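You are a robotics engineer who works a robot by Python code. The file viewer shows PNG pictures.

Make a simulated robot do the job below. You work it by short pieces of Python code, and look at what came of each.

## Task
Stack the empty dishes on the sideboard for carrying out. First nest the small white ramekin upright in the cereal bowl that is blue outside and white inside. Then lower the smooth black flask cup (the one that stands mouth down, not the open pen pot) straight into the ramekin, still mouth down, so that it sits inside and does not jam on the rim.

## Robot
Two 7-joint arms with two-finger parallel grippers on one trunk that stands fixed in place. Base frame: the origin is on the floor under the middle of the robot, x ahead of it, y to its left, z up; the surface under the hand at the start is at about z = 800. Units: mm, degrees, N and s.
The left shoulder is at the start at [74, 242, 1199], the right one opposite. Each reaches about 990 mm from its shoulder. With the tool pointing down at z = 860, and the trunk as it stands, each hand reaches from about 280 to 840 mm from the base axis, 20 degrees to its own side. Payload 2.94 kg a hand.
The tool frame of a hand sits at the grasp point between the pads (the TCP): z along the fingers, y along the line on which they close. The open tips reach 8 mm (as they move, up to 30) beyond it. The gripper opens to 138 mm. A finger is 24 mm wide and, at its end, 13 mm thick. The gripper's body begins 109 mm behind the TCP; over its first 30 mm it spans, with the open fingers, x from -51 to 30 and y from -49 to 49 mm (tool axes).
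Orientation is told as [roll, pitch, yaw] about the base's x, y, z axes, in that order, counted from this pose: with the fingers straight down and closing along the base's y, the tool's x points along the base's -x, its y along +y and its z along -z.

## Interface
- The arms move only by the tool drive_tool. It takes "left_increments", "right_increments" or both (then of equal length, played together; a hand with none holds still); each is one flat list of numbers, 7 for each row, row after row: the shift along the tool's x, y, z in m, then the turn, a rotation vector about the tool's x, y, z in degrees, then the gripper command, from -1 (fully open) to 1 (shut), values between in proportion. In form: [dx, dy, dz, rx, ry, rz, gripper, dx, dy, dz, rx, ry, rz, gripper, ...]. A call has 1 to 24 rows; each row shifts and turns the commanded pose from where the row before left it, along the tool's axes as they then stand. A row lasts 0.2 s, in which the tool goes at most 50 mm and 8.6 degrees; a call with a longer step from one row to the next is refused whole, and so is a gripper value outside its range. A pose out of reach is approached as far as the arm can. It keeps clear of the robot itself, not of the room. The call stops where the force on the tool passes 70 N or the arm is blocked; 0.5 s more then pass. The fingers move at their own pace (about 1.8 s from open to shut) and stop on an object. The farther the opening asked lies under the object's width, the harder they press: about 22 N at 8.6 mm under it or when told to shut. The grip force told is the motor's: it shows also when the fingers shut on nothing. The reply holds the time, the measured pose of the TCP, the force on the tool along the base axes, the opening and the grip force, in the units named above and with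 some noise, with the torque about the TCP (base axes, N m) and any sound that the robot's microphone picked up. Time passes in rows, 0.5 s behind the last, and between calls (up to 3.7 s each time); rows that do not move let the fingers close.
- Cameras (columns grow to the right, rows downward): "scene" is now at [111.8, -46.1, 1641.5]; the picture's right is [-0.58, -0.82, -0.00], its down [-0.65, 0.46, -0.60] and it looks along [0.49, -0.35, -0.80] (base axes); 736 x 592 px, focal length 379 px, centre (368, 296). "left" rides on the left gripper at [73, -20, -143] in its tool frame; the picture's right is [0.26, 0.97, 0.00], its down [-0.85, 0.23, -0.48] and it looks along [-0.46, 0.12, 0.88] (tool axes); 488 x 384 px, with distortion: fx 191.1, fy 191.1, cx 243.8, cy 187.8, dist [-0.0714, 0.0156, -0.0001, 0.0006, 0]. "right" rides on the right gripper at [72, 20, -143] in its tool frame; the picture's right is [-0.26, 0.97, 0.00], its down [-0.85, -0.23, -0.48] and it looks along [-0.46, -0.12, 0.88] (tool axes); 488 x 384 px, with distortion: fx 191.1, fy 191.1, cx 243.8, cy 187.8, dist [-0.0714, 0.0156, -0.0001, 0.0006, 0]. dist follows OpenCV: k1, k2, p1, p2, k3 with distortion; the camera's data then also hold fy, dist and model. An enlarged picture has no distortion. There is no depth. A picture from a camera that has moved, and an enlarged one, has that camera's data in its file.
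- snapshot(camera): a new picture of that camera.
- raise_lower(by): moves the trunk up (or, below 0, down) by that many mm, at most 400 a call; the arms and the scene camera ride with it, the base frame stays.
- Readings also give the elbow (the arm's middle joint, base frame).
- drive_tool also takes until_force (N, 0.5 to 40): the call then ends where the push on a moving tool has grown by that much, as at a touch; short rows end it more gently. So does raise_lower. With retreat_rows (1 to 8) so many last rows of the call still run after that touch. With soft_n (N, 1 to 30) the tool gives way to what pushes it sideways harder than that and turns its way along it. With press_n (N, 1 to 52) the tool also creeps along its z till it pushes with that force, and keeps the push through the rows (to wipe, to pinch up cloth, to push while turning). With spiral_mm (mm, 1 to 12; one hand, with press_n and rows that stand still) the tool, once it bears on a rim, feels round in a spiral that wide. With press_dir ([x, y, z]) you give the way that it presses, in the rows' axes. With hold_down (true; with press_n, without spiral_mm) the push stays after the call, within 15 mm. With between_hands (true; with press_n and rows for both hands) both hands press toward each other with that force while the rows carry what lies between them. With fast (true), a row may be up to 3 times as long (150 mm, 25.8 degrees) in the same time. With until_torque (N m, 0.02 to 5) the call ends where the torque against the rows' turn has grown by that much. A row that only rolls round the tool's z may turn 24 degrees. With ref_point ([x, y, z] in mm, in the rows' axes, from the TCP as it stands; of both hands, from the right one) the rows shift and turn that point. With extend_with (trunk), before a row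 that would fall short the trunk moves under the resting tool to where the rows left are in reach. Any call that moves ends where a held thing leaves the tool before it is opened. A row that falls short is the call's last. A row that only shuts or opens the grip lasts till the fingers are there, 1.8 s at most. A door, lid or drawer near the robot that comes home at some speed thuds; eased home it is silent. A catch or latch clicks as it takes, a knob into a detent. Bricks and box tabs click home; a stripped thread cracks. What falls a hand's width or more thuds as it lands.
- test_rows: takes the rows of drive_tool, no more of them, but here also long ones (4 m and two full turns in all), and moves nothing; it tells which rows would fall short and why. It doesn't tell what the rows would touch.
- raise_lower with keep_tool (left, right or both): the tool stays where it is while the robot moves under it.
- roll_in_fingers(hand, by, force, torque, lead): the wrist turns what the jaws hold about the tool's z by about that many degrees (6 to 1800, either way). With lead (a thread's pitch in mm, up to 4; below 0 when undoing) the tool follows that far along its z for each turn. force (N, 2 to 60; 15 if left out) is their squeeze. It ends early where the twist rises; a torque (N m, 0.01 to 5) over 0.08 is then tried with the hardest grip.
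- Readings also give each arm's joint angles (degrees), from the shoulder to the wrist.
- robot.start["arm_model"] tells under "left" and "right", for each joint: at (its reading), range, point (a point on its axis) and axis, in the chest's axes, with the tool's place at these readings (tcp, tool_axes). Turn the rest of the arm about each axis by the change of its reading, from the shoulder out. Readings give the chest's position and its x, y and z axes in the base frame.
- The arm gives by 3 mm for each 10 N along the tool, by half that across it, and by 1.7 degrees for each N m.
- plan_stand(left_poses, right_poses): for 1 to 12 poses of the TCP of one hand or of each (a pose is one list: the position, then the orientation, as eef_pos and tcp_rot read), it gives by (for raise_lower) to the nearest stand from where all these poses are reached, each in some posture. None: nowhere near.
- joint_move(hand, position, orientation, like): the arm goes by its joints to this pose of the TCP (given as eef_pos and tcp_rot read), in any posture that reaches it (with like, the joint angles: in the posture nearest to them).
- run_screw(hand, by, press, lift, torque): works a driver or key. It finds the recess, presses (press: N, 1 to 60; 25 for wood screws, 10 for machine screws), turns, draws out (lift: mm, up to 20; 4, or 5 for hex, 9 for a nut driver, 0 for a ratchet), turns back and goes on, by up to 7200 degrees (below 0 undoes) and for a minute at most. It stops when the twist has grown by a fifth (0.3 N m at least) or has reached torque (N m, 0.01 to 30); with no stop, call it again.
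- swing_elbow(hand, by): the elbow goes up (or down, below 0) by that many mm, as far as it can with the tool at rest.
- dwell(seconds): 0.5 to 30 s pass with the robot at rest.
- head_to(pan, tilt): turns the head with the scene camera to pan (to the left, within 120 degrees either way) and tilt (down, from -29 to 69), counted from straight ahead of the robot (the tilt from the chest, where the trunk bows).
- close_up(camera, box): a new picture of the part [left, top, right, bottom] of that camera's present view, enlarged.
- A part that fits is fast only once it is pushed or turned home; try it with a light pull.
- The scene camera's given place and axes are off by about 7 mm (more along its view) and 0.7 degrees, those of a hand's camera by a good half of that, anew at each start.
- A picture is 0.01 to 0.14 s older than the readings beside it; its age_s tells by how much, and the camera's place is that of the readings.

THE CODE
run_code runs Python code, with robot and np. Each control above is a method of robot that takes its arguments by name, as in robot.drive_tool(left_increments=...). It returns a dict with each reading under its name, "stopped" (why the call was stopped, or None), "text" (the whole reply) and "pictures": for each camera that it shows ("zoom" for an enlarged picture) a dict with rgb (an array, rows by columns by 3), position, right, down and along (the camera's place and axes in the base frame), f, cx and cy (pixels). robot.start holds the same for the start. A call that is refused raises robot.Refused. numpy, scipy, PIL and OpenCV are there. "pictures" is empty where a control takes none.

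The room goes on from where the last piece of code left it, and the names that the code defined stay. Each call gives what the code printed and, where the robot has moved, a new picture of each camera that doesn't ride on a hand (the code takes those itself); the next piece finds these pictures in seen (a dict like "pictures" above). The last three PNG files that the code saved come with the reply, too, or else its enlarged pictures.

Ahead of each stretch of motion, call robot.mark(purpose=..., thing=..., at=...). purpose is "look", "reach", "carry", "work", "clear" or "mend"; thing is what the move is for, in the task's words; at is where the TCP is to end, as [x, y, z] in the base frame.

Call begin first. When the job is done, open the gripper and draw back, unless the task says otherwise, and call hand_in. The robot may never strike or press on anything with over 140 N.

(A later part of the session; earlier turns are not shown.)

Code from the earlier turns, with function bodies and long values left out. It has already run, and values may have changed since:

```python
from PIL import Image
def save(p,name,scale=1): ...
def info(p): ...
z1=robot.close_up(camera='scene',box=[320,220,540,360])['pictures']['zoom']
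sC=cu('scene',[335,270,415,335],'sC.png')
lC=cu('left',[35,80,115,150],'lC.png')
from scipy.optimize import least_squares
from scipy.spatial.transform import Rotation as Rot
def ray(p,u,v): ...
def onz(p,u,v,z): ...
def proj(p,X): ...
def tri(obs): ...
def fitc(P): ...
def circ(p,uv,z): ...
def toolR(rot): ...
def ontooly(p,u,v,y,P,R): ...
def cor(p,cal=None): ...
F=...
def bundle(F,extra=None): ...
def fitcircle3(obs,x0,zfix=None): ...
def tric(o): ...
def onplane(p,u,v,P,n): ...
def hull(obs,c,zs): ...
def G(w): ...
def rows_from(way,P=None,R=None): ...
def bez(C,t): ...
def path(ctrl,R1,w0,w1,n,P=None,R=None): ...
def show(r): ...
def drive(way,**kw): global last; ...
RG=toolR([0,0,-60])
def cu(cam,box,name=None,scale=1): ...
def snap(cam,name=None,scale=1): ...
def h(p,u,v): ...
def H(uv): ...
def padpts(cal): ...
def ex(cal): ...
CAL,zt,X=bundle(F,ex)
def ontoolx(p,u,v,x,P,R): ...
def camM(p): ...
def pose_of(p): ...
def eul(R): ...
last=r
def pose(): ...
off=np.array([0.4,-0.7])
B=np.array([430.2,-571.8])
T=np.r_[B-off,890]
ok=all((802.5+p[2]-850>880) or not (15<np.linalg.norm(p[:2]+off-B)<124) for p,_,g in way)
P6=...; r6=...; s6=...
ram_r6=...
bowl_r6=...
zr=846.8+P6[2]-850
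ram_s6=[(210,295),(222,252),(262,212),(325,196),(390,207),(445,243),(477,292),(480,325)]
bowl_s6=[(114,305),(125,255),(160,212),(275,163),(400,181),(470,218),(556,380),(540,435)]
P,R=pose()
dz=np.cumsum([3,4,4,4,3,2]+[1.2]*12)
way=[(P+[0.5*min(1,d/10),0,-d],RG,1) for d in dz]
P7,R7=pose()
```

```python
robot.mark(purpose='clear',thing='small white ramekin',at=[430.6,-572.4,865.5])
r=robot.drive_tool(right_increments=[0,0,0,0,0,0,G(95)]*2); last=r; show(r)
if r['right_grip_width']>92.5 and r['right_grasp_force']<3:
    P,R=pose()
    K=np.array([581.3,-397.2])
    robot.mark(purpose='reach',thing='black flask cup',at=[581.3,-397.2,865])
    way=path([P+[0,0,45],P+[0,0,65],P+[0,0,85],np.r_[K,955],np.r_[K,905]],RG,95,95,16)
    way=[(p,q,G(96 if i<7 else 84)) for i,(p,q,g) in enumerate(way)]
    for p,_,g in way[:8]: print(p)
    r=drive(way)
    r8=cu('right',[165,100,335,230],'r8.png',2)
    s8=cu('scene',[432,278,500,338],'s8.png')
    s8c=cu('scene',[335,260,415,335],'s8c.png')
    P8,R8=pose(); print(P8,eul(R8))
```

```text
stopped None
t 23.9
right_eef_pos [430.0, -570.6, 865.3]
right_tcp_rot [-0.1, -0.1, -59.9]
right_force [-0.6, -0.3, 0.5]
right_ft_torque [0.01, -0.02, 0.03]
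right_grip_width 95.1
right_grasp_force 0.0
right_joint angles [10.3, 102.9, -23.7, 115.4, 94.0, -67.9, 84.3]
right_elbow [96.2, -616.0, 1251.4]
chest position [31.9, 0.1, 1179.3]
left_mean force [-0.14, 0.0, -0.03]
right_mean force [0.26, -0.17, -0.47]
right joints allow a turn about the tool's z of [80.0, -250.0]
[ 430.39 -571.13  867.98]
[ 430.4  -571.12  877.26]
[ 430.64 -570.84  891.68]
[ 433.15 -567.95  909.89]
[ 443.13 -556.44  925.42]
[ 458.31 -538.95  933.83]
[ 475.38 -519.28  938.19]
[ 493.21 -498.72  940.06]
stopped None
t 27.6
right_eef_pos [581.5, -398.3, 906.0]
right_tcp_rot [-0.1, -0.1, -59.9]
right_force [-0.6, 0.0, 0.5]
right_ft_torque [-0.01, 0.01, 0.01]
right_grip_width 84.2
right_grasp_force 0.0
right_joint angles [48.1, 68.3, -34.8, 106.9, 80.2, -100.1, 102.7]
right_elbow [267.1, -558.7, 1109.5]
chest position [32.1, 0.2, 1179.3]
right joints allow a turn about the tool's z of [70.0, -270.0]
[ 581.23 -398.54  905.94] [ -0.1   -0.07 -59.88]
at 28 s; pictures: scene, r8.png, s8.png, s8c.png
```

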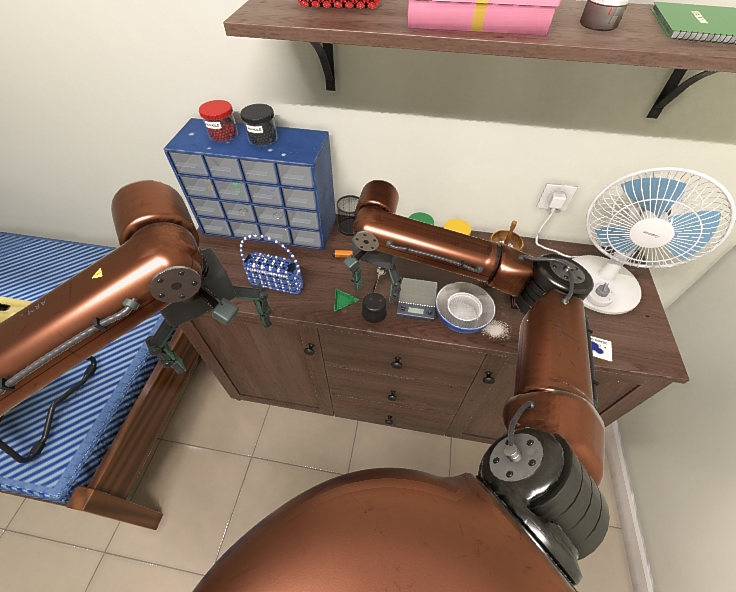

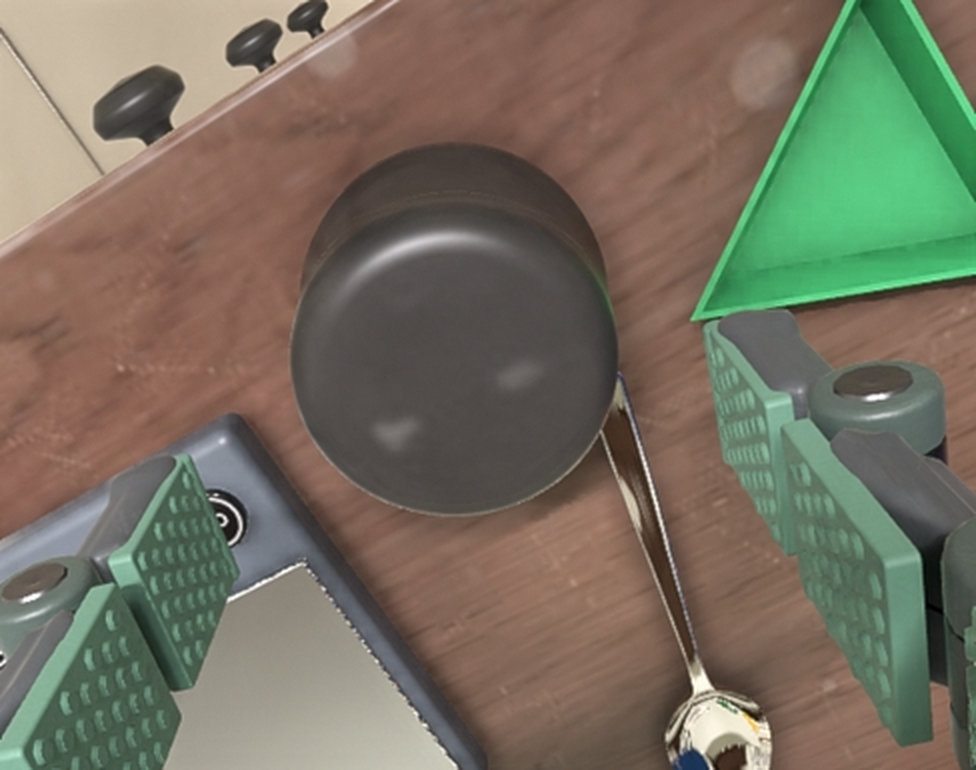

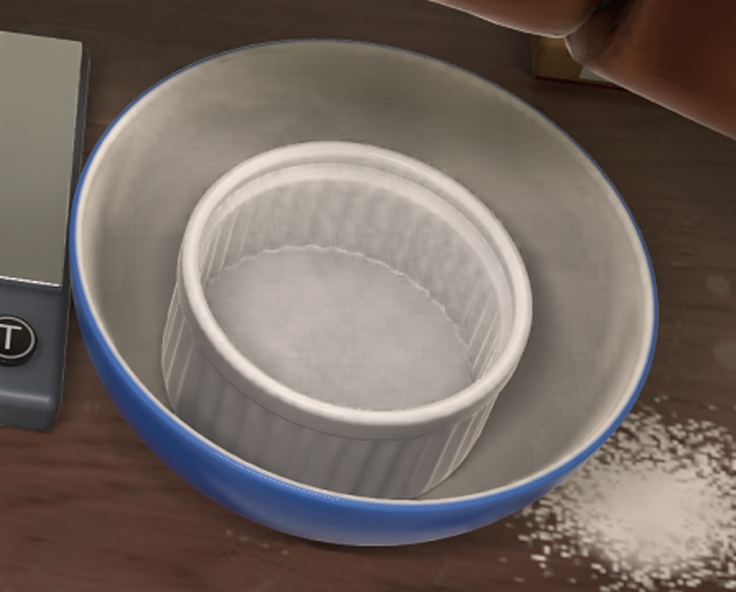

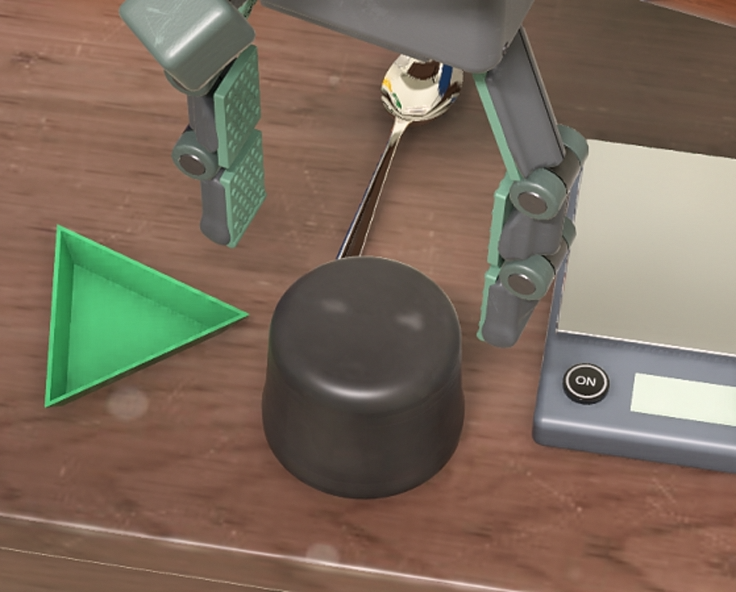

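```python
ram_s8=[(178,265),(188,222),(222,178),(270,150),(325,141),(390,151),(455,184),(505,233),(532,305),(522,350),(186,310)]
ri_s8=[(198,265),(210,222),(245,185),(290,165),(330,161),(390,172),(445,200),(492,245),(514,305),(503,350),(470,387),(420,407),(375,410),(310,397),(250,362),(212,315)]
def fittilt(obs,x0,dia=None):
    def res(x):
        n=np.array([x[4],x[5],1]);r=[]
        for p,uv in obs:
            for u,v in uv: r.append(np.linalg.norm(onplane(p,u,v,x[:3],n)-x[:3])-x[3]/2)
        if len(obs)==1: r.append(x[2]-x0[2])
        return r
    s=least_squares(res,list(x0)+[0,0]); return s.x[:4].round(1),np.degrees(s.x[4:]).round(1),round(float(np.std(s.fun)),2)
print(circ(cor(s8),ram_s8,862.3),circ(cor(s8),ri_s8,861),fittilt([(s8,ri_s8)],[430,-572,861,80]),fittilt([(s8,ram_s8)],[430,-572,862.3,90]))
rf_s8=[(205,283),(240,260),(285,248),(320,246),(380,260),(430,293),(462,335),(472,375)]
print('floor',[ (z,circ(cor(s8),rf_s8,z)) for z in (821,823,825)])
F['spot1'].append(h(r8,517,375));F['spot2'].append(h(r8,395,433));F['tri'].append(h(r8,691,322));F['T_s2'].append(h(r8,333,55));F['T_s3'].append(h(r8,764,76));F['pl2'].append(h(r8,305,561))
for k in ['spot1','spot2','tri','T_s2','T_s3','pl2']: print(k,tric(F[k]),onz(cor(r8),*F[k][-1][1:],X[k][2]),X[k])
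cb_r8=H([(301,280),(315,230),(355,178),(405,150),(455,142),(510,152),(565,190),(598,240),(607,280)])
ct_r8=H([(290,360),(300,420),(335,472),(390,507),(450,517),(515,503),(575,463),(608,410),(618,355)])
print(circ(cor(r8),cb_r8,803),[circ(cor(r8),ct_r8,z) for z in (850,853,856)])
sil_s=[(245,380),(249,345),(251,310),(256,278),(275,243),(310,216),(365,205),(420,219),(455,249),(473,290),(476,330),(478,360),(479,385)]
sil_l=H([(212,355),(220,305),(250,265),(300,245),(370,236),(440,228),(480,219),(235,430),(290,500),(370,560),(440,583),(500,584),(560,574),(630,564),(690,555)])
def dens(uv):
    from scipy.interpolate import CubicSpline
    uv=np.array(uv,float); t=np.r_[0,np.cumsum(np.linalg.norm(np.diff(uv,axis=0),axis=1))]; return CubicSpline(t,uv)(np.linspace(0,t[-1],150))
hull([(sC,dens(sil_s[:7])),(sC,dens(sil_s[6:])),(lC,dens(sil_l[:7])),(lC,dens([sil_l[0]]+sil_l[7:]))],np.array([581.3,-397.2]),[805,815,825,835,840,844,848,850,852,854,856,858])
```

```text
(array([ 431. , -572.7]), np.float64(90.4), 0.42) (array([ 430.7, -573.4]), np.float64(79.8), 0.53) (array([ 430.7, -573.4,  861. ,   81. ]), array([ 0.3, -2.5]), 0.2) (array([ 429.9, -571.8,  862.3,   90.4]), array([-3.,  1.]), 0.26)
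floor [(821, (array([ 432.5, -575.5]), np.float64(77.6), 0.27)), (823, (array([ 431.7, -574.2]), np.float64(77.4), 0.27)), (825, (array([ 430.9, -572.9]), np.float64(77.2), 0.27))]
spot1 (array([ 591.7, -392.6,  857.4]), [0.5, 0.5, 0.5, 1.2]) [ 590.56 -392.69  856.92] [ 592.37 -392.76  856.92]
spot2 (array([ 571.9, -409.6,  858. ]), [0.6, 0.4, 0.1, 0.5]) [ 571.42 -409.7   857.71] [ 572.18 -409.75  857.71]
tri (array([ 632.1, -384.7,  815.7]), [0.4, 1.4, 0.7, 1.4]) [ 630.94 -385.4   815.11] [ 632.81 -384.67  815.11]
T_s2 (array([ 542.6, -353.4,  803. ]), [0.5, 0.4, 0.4, 0.9]) [ 541.89 -354.15  802.55] [ 542.99 -353.32  802.55]
T_s3 (array([ 631.7, -333.9,  802. ]), [0.4, 1.2, 1.5]) [ 630.13 -334.48  802.48] [ 632.18 -333.49  802.48]
pl2 (array([ 560.9, -464.4,  821.6]), [0.2, 0.3, 0.4, 0.3]) [ 560.52 -464.69  821.16] [ 561.29 -464.62  821.16]
(array([ 580. , -398.4]), np.float64(70.8), 0.09) [(array([ 579.5, -398. ]), np.float64(63.0), 0.28), (array([ 579.2, -396.9]), np.float64(62.0), 0.28), (array([ 578.9, -395.8]), np.float64(61.0), 0.27)]
805 [np.float64(34.5), np.float64(35.2), np.float64(35.3), np.float64(34.5)]
815 [np.float64(33.6), np.float64(34.6), np.float64(34.0), np.float64(33.7)]
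825 [np.float64(33.0), np.float64(33.8), np.float64(33.2), np.float64(32.8)]
835 [np.float64(32.6), np.float64(33.1), np.float64(32.8), np.float64(32.1)]
840 [np.float64(32.3), np.float64(32.9), np.float64(32.6), np.float64(31.9)]
844 [np.float64(32.1), np.float64(32.6), np.float64(32.5), np.float64(31.7)]
848 [np.float64(31.6), np.float64(32.0), np.float64(32.2), np.float64(31.3)]
850 [np.float64(31.2), np.float64(31.5), np.float64(31.9), np.float64(31.0)]
852 [np.float64(30.5), np.float64(30.7), np.float64(31.6), np.float64(30.6)]
854 [np.float64(29.5), np.float64(29.5), np.float64(30.3), np.float64(29.2)]
856 [np.float64(27.9), np.float64(27.9), np.float64(28.6), np.float64(27.2)]
858 [np.float64(26.4), np.float64(26.4), np.float64(26.8), np.float64(25.3)]
at 28 s; pictures: none, as the robot has not moved
```

```python
P,R=pose()
way=path([np.r_[P[:2]+[-0.8,0.9],866]],RG,84,76,6)
r=drive(way)
if not r['stopped'] and np.linalg.norm(r['right_force'])<5:
    r=robot.drive_tool(right_increments=[0,0,0,0,0,0,1]*3); last=r; show(r)
r9=cu('right',[165,100,335,250],'r9.png',2)
s9=cu('scene',[335,260,415,335],'s9.png')
P9,R9=pose(); print(P9,eul(R9))
```

```text
stopped None
t 29.2
right_eef_pos [581.5, -398.4, 866.3]
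right_tcp_rot [-0.2, -0.1, -60.4]
right_force [0.3, -0.4, 0.4]
right_ft_torque [0.02, -0.02, 0.02]
right_grip_width 76.9
right_grasp_force 0.0
right_joint angles [45.2, 66.7, -36.5, 106.0, 76.7, -96.8, 102.3]
right_elbow [259.2, -554.7, 1091.6]
chest position [32.1, 0.1, 1179.3]
right joints allow a turn about the tool's z of [70.0, -270.0]
stopped None
t 30.7
right_eef_pos [581.3, -398.4, 865.8]
right_tcp_rot [-0.2, 0.0, -60.4]
right_force [0.3, 0.1, 0.3]
right_ft_torque [0.0, 0.0, -0.02]
right_grip_width 66.7
right_grasp_force 21.5
right_joint angles [45.1, 66.6, -36.5, 106.0, 76.7, -96.8, 102.3]
right_elbow [259.2, -554.7, 1091.6]
chest position [32.0, 0.1, 1179.3]
left_mean force [-0.21, 0.04, -0.04]
right_mean force [-0.11, -0.2, 0.01]
right joints allow a turn about the tool's z of [70.0, -270.0]
[ 580.91 -397.69  865.34] [ -0.14   0.06 -60.4 ]
at 31 s; pictures: scene, r9.png, s9.png
```

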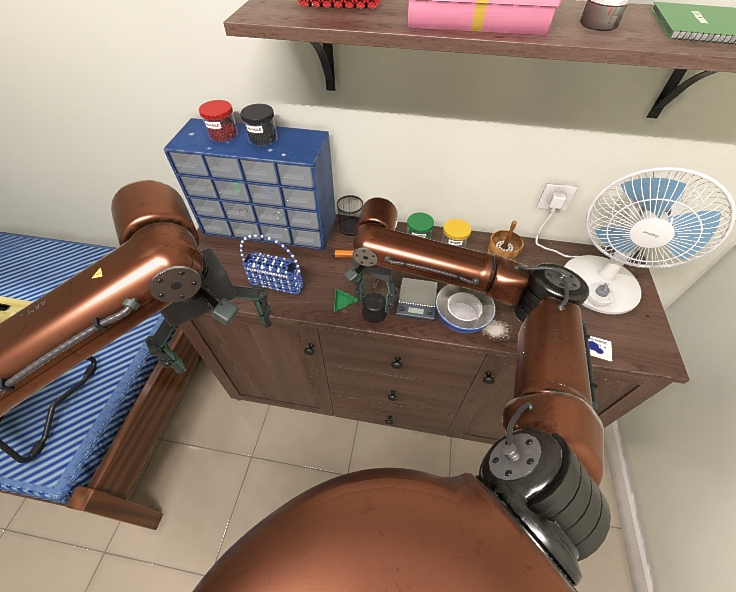

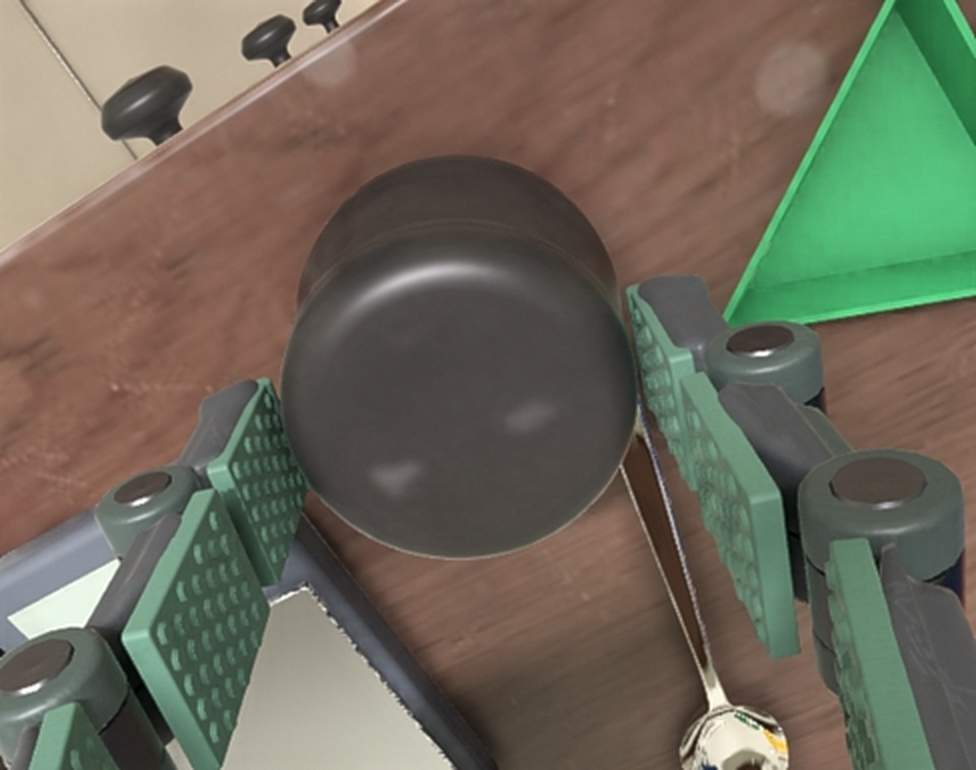

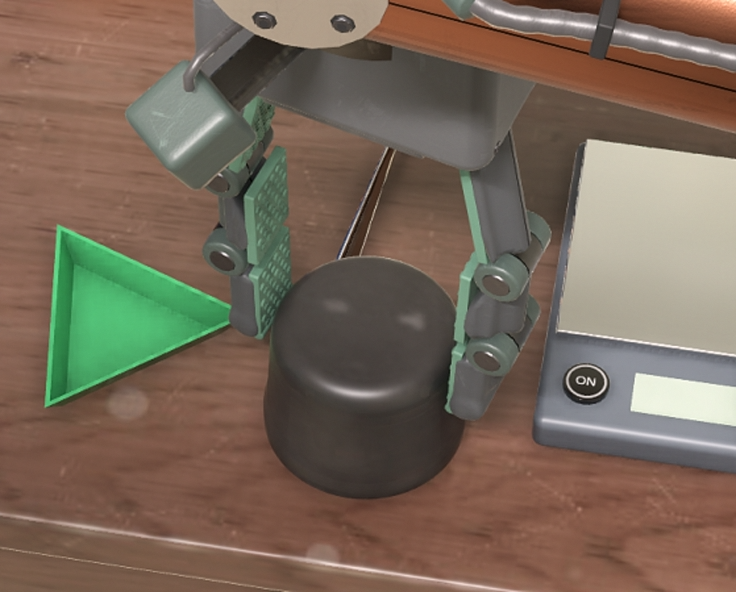

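```python
robot.mark(purpose='carry',thing='black flask cup into the ramekin',at=[430.6,-572.3,886])
r=robot.drive_tool(right_increments=sum([[0,0,-d/1000,0,0,0,1] for d in (1.5,3,4,3)],[])); last=r; show(r)
r10=cu('right',[165,100,335,250],'r10.png',2)
s10=cu('scene',[335,260,415,335],'s10.png')
P10,R10=pose(); print(P10,eul(R10))
```

```text
stopped None
t 31.8
right_eef_pos [580.4, -397.5, 878.0]
right_tcp_rot [-0.2, -0.1, -60.4]
right_force [-0.6, 0.2, -0.9]
right_ft_torque [0.04, -0.04, -0.01]
right_grip_width 66.7
right_grasp_force 21.3
right_joint angles [46.0, 67.0, -36.0, 106.2, 77.7, -97.8, 102.5]
right_elbow [259.4, -555.1, 1097.1]
chest position [32.0, 0.1, 1179.3]
right joints allow a turn about the tool's z of [70.0, -270.0]
[ 581.06 -397.49  877.06] [ -0.16   0.   -60.36]
at 32 s; pictures: scene, r10.png, s10.png
```

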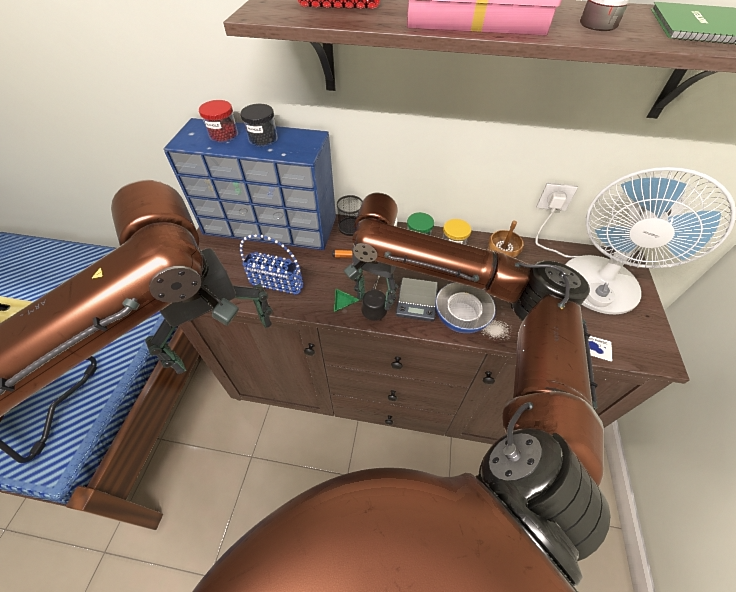

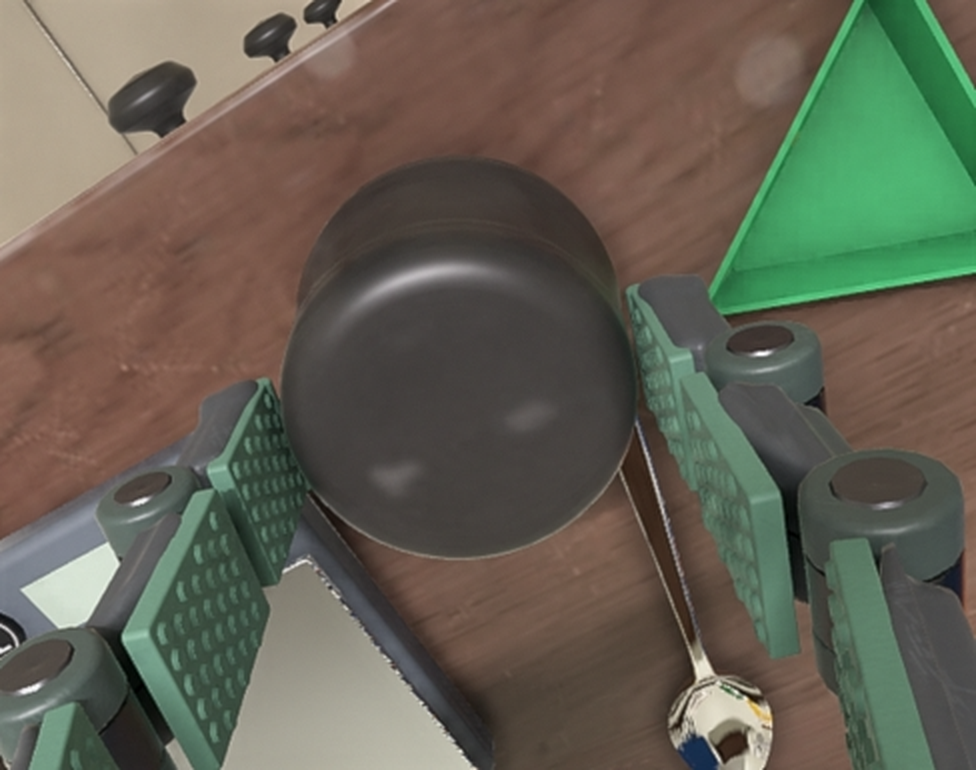

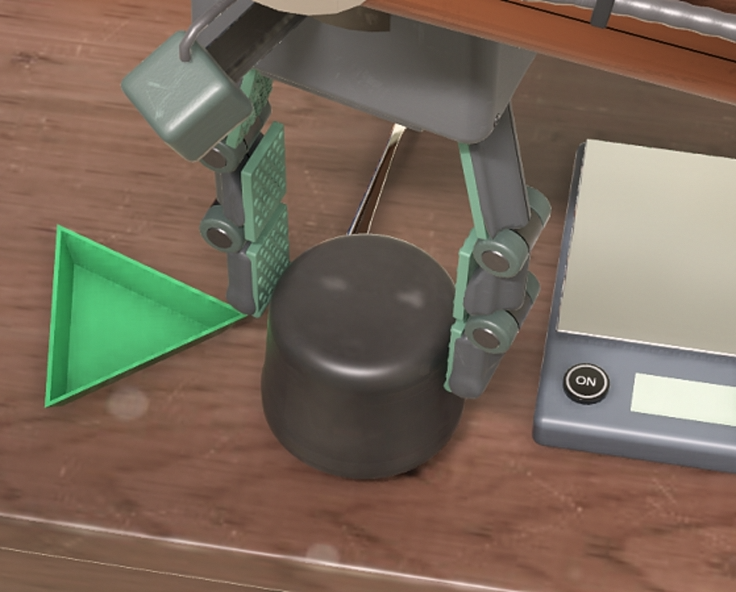

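```python
P,R=pose()
cb_r10=H([(299,305),(315,248),(355,197),(405,167),(460,158),(520,167),(572,203),(605,250),(617,295)])
ct_r10=H([(281,390),(292,452),(330,510),(390,548),(460,560),(530,543),(590,500),(626,445),(638,385)])
print(P,circ(cor(r10),cb_r10,815),circ(cor(r10),ct_r10,864),pose_of(r10)[0])
print(circ(cor(s10),[(262,388),(270,425),(300,458),(362,479),(420,463),(455,427),(465,395)],815))
T=np.array([430.6,-572.0,936])
way=path([P+[0,0,60],P+[0,0,90],P+[-60,-70,100],np.r_[T[:2],972],np.r_[T[:2],965],T],RG,0,0,20)
for p,_,g in way: print(p,'mouth',round(p[2]-63,1),'d',round(np.linalg.norm(p[:2]-B),1))
ok=all((p[2]-63>881) or not (25<np.linalg.norm(p[:2]-B)<125) for p,_,g in way); print(ok)
if ok:
    r=drive(way)
    r11=cu('right',[165,90,335,240],'r11.png',2)
    s11=cu('scene',[430,260,510,338],'s11.png')
    P11,R11=pose(); print(P11,eul(R11))
```

```text
[ 581.06 -397.49  877.06] (array([ 581.2, -397.8]), np.float64(69.8), 0.23) (array([ 580.5, -396.5]), np.float64(61.7), 0.38) [ 581.71 -397.47  876.12]
(array([ 581.6, -397.7]), np.float64(68.9), 0.35)
[ 581.06 -397.49  879.25] mouth 816.2 d 230.5
[ 581.04 -397.51  885.51] mouth 822.5 d 230.5
[ 580.87 -397.7   895.4 ] mouth 832.4 d 230.2
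[ 580.03 -398.68  908.38] mouth 845.4 d 229.0
[ 577.15 -402.04  923.48] mouth 860.5 d 224.5
[ 570.35 -409.95  938.06] mouth 875.1 d 214.1
[ 559.7  -422.33  949.22] mouth 886.2 d 197.8
[ 546.81 -437.31  956.86] mouth 893.9 d 178.0
[ 532.78 -453.6   961.97] mouth 899.0 d 156.5
[ 518.21 -470.51  965.28] mouth 902.3 d 134.2
[ 503.52 -487.54  967.23] mouth 904.2 d 111.7
[ 489.09 -504.28  968.03] mouth 905.0 d 89.6
[ 475.23 -520.33  967.81] mouth 904.8 d 68.4
[ 462.29 -535.33  966.57] mouth 903.6 d 48.6
[ 450.61 -548.86  964.17] mouth 901.2 d 30.7
[ 440.65 -560.38  960.14] mouth 897.1 d 15.5
[ 433.45 -568.7   953.33] mouth 890.3 d 4.5
[ 430.85 -571.71  944.44] mouth 881.4 d 0.7
[ 430.6  -572.    938.19] mouth 875.2 d 0.4
[ 430.6 -572.   936. ] mouth 873.0 d 0.4
True
stopped None
t 36.2
right_eef_pos [429.9, -572.8, 935.9]
right_tcp_rot [0.1, 0.0, -59.9]
right_force [0.3, -0.2, 0.4]
right_ft_torque [-0.01, -0.03, -0.07]
right_grip_width 66.7
right_grasp_force 21.4
right_joint angles [10.9, 112.0, -19.8, 115.4, 105.0, -68.8, 80.8]
right_elbow [92.3, -600.9, 1311.5]
chest position [31.9, -0.0, 1179.5]
right joints allow a turn about the tool's z of [90.0, -250.0]
[ 430.55 -572.56  936.05] [  0.11  -0.01 -59.91]
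at 36 s; pictures: scene, r11.png, s11.png
```

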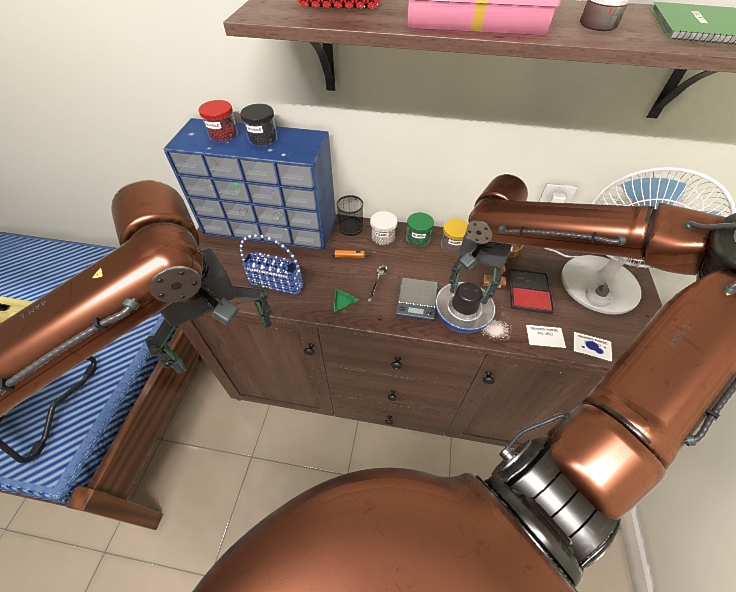

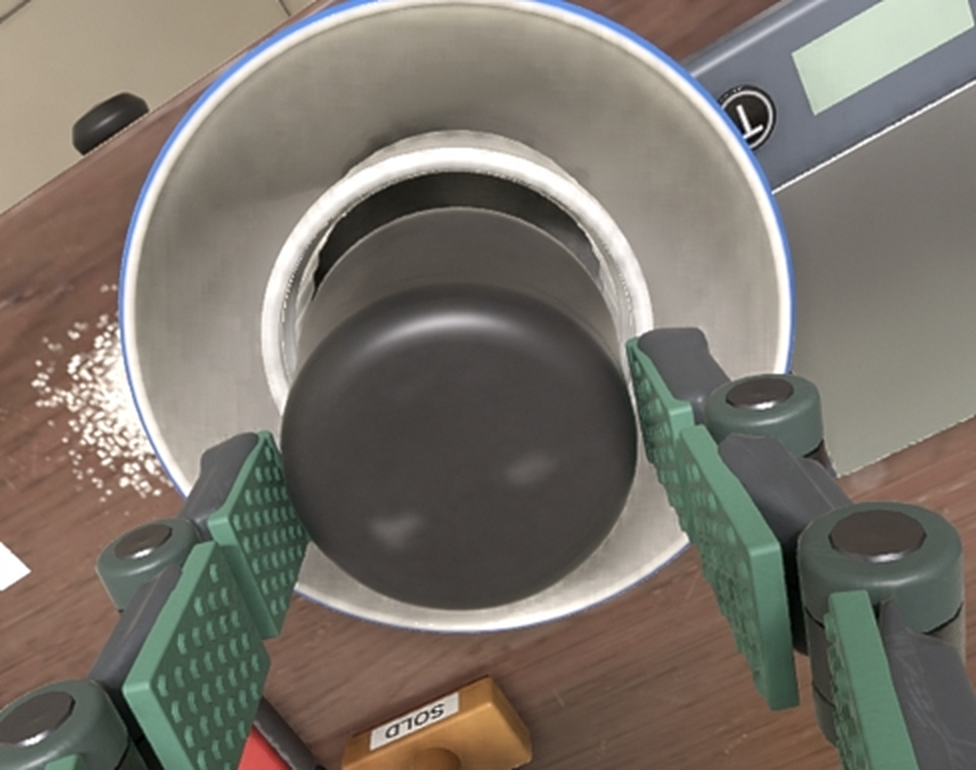

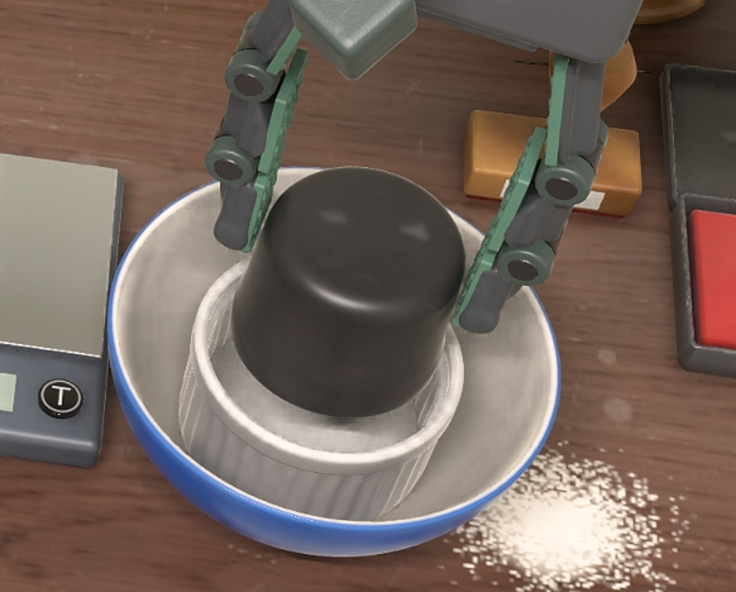

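```python
zm=P11[2]-62.3
print('cup r',circ(cor(r11),H([(298,355),(315,298),(355,247),(405,217),(460,208),(520,217),(572,253),(605,300),(617,345)]),zm))
print('ram r',circ(cor(r11),H([(275,400),(261,330),(272,268),(305,210),(600,205),(638,260),(653,320)]),862.3),circ(cor(r11),H([(284,330),(297,268),(335,215),(390,181),(455,170),(520,181),(578,216),(618,270),(631,320)]),861))
print('cup s',circ(cor(s11),[(232,315),(240,355),(275,395),(345,417),(395,408),(430,378),(443,345)],zm))
print('ram s',circ(cor(s11),[(190,340),(198,305),(225,272),(464,378),(455,415),(457,343),(197,380)],862.3))
print('tips',ontoolx(cor(s11),251,250,12,P11,R11),ontoolx(cor(s11),454,323,12,P11,R11))
```

```text
cup r (array([ 431. , -572.7]), np.float64(70.5), 0.25)
ram r (array([ 430.2, -571.7]), np.float64(90.4), 0.19) (array([ 430.6, -572.5]), np.float64(81.2), 0.19)
cup s (array([ 430.8, -573.8]), np.float64(69.3), 0.44)
ram s (array([ 430. , -571.7]), np.float64(91.4), 0.22)
tips [12.   32.57 20.37] [ 12.   -34.4   21.73]
at 36 s; pictures: none, as the robot has not moved
```

```python
P,R=pose()
dz=np.cumsum([3]+[5]*7+[4,3,2]+[1.0]*9)
way=[(P+[-0.4*min(1,d/8),0.8*min(1,d/8),-d],RG,1) for d in dz]
r=drive(way,until_force=3)
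r12=cu('right',[165,90,335,240],'r12.png',2)
s12=cu('scene',[430,260,510,338],'s12.png')
P12,R12=pose(); print(P12,eul(R12))
```

```text
stopped stopped in row 13 (right hand): the force on the tool changed by as much as was asked; the commanded pose now lies on the row's line, as far along as the tool got
t 39.3
right_eef_pos [430.5, -572.7, 890.9]
right_tcp_rot [0.1, 0.0, -59.9]
right_force [-1.4, 0.6, 0.8]
right_ft_torque [0.04, -0.01, 0.03]
right_grip_width 66.7
right_grasp_force 21.7
right_joint angles [9.7, 106.0, -21.5, 115.7, 97.8, -68.1, 83.2]
right_elbow [93.8, -608.4, 1273.1]
chest position [31.8, 0.2, 1179.4]
right joints allow a turn about the tool's z of [80.0, -250.0]
stopped in row 13 (right hand) the force on the tool changed by as much as was asked; the commanded pose now lies on the row's line, as far along as the tool got
[ 430.08 -571.93  890.1 ] [  0.1    0.03 -59.91]
at 39 s; pictures: scene, r12.png, s12.png
```

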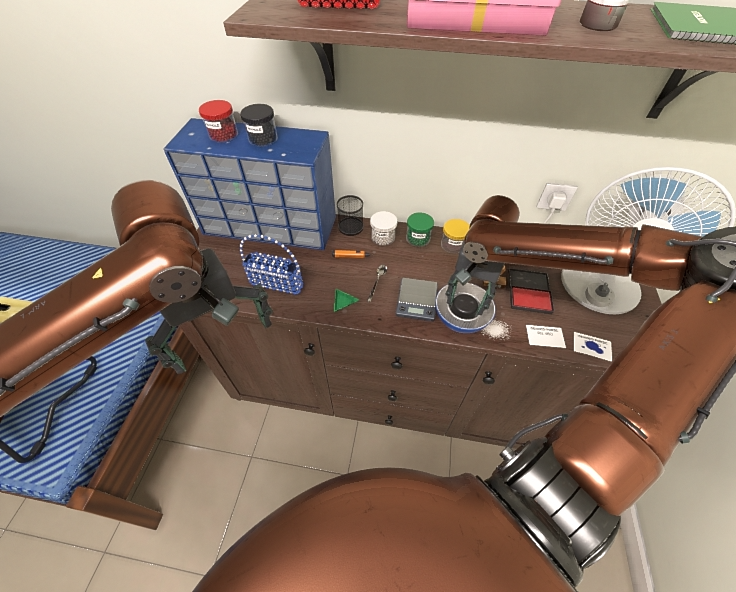

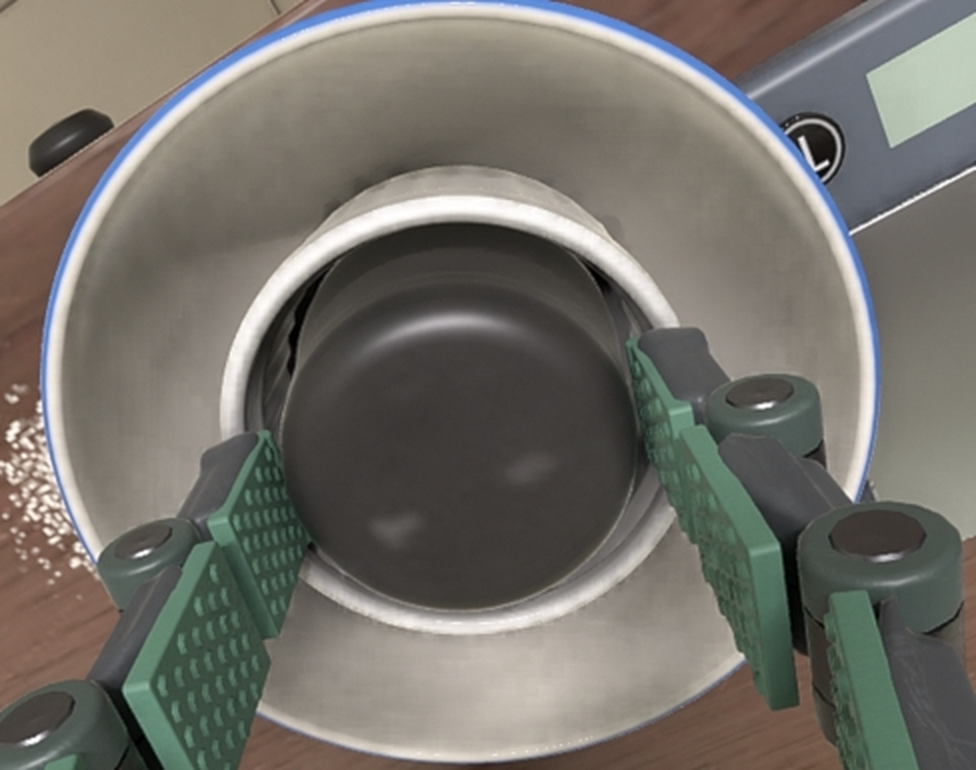

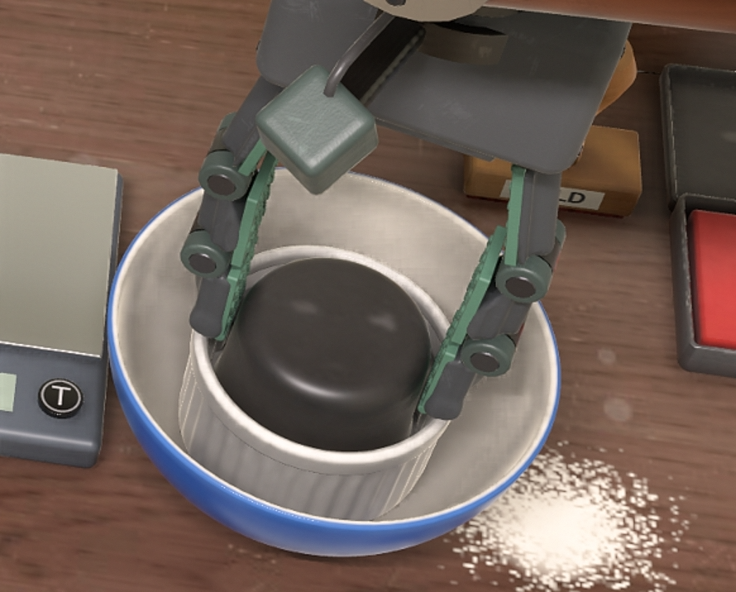

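```python
robot.mark(purpose='clear',thing='black flask cup',at=[432,-560,1030])
r=robot.drive_tool(right_increments=[0,0,0,0,0,0,G(69),0,0,0,0,0,0,G(78),0,0,0,0,0,0,G(78)]); last=r; show(r)
s13=cu('scene',[430,260,510,338],'s13.png')
r13=cu('right',[165,90,335,240])
if r['right_grip_width']>75:
    P,R=pose()
    way=path([P+[0,0,70],[432,-560,1030]],RG,78,110,9)
    r=drive(way)
    r14=cu('right',[195,80,295,175],'r14.png',2)
    s14=cu('scene',[432,278,500,338],'s14.png')
```

```text
stopped None
t 40.3
right_eef_pos [430.3, -572.8, 890.9]
right_tcp_rot [0.1, 0.0, -59.9]
right_force [-0.7, 0.6, -0.4]
right_ft_torque [-0.02, 0.01, 0.03]
right_grip_width 78.3
right_grasp_force 0.0
right_joint angles [9.6, 106.1, -21.5, 115.7, 97.9, -68.0, 83.2]
right_elbow [92.2, -610.3, 1273.0]
chest position [31.9, 0.1, 1179.5]
left_mean force [-0.14, -0.1, -0.17]
right_mean force [-0.5, 0.1, 0.57]
right joints allow a turn about the tool's z of [80.0, -250.0]
stopped None
t 42.7
right_eef_pos [430.7, -558.7, 1029.2]
right_tcp_rot [0.1, 0.3, -59.8]
right_force [0.1, 0.1, 0.6]
right_ft_torque [0.01, 0.0, -0.01]
right_grip_width 109.2
right_grasp_force 0.1
right_joint angles [16.6, 119.9, -16.4, 114.1, 116.5, -75.3, 78.1]
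right_elbow [81.4, -577.3, 1361.7]
chest position [31.9, 0.1, 1179.5]
right joints allow a turn about the tool's z of [110.0, -250.0]
at 43 s; pictures: scene, s13.png, r14.png, s14.png
```

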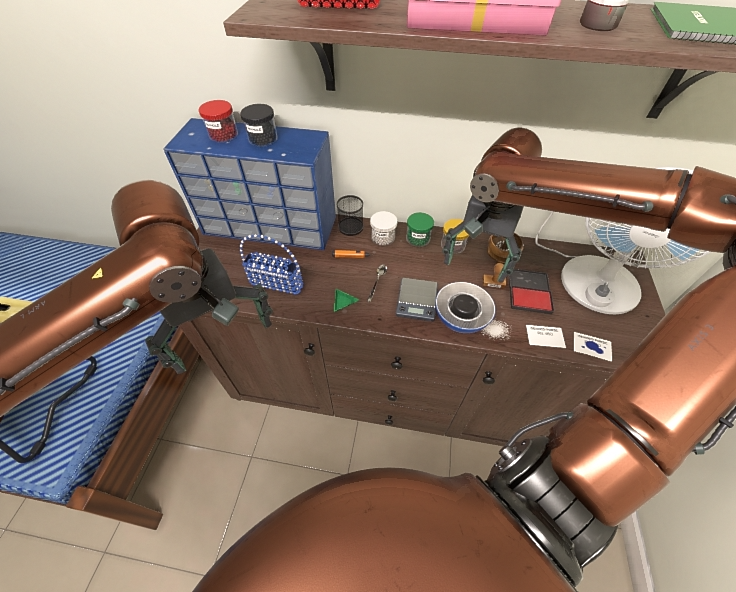

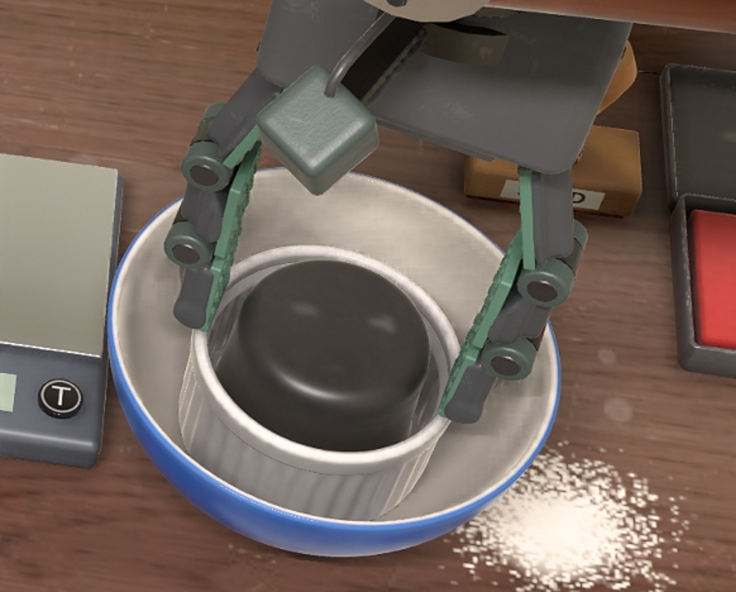

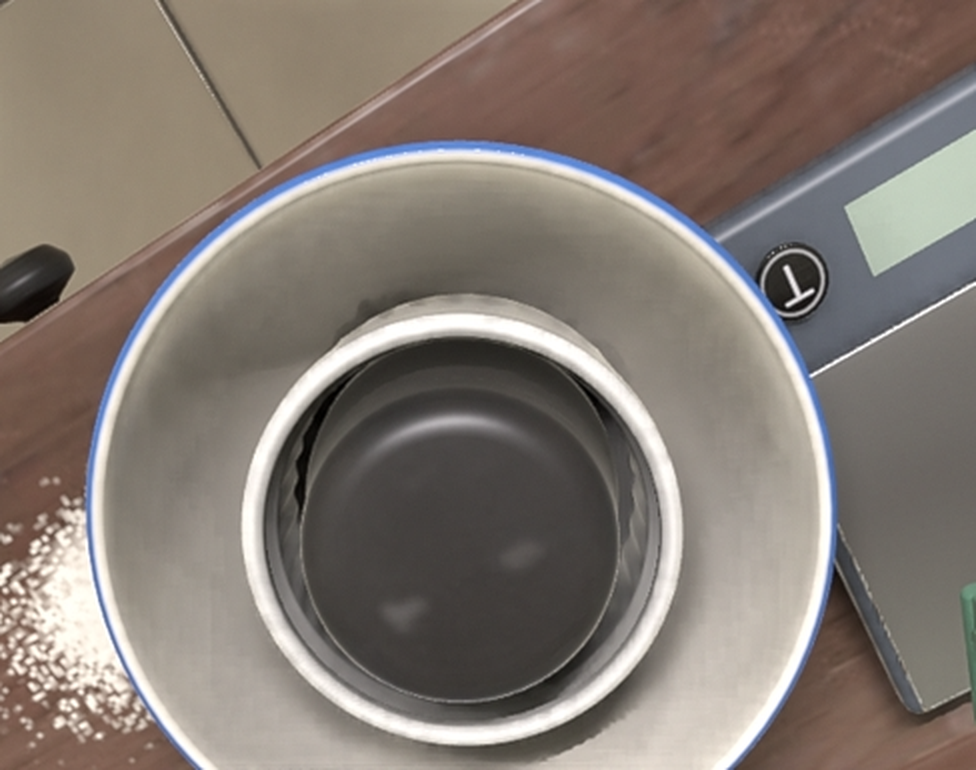

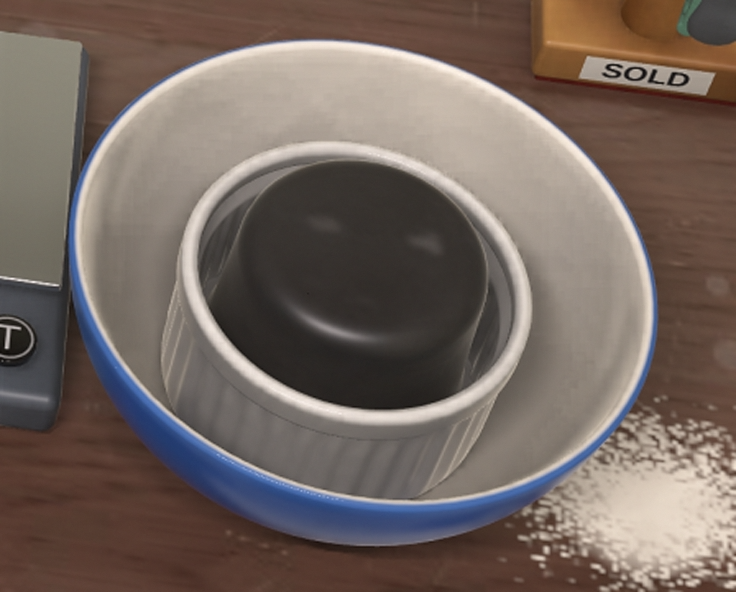

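```python
print(tric([(s14,324,223),h(r14,521,554)]),tric([(s14,425,242),h(r14,403,613)]))
ram_r14=H([(241,520),(255,600),(305,680),(385,733),(465,747),(545,730),(620,680),(670,605),(684,525),(665,440),(620,378),(260,440),(305,375)])
print(fittilt([(s14,ram_s8),(r14,ram_r14)],[430,-572,862.3,90]))
z2=cu('scene',[320,220,540,360])
Image.fromarray(np.hstack([z1['rgb'],z2['rgb']])).save('cmp.png')
```

```text
(array([ 440.7, -566.6,  881.3]), [0.0, 0.0]) (array([ 421.6, -584.2,  880.6]), [0.2, 0.2])
(array([ 430.4, -572.8,  861.6,   90.9]), array([-1.6,  0.3]), 0.31)
at 43 s; pictures: cmp.png
```

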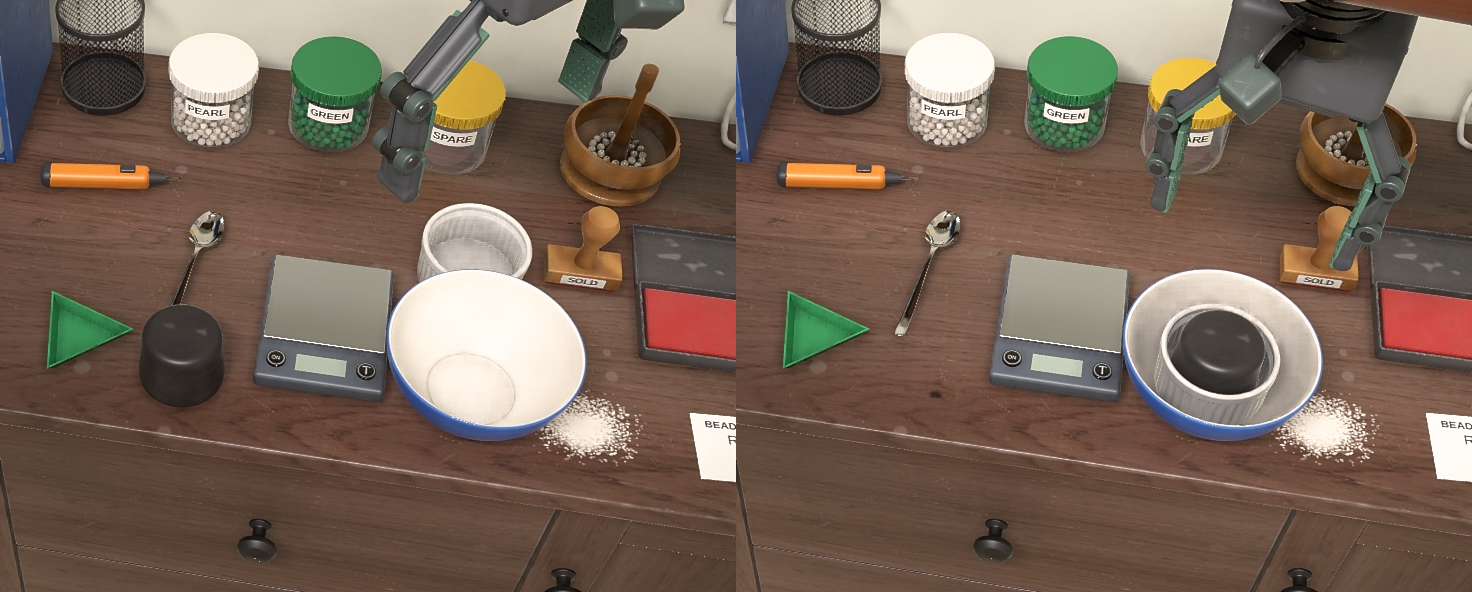

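Request:
hand_in()

```text
Handed in.
```

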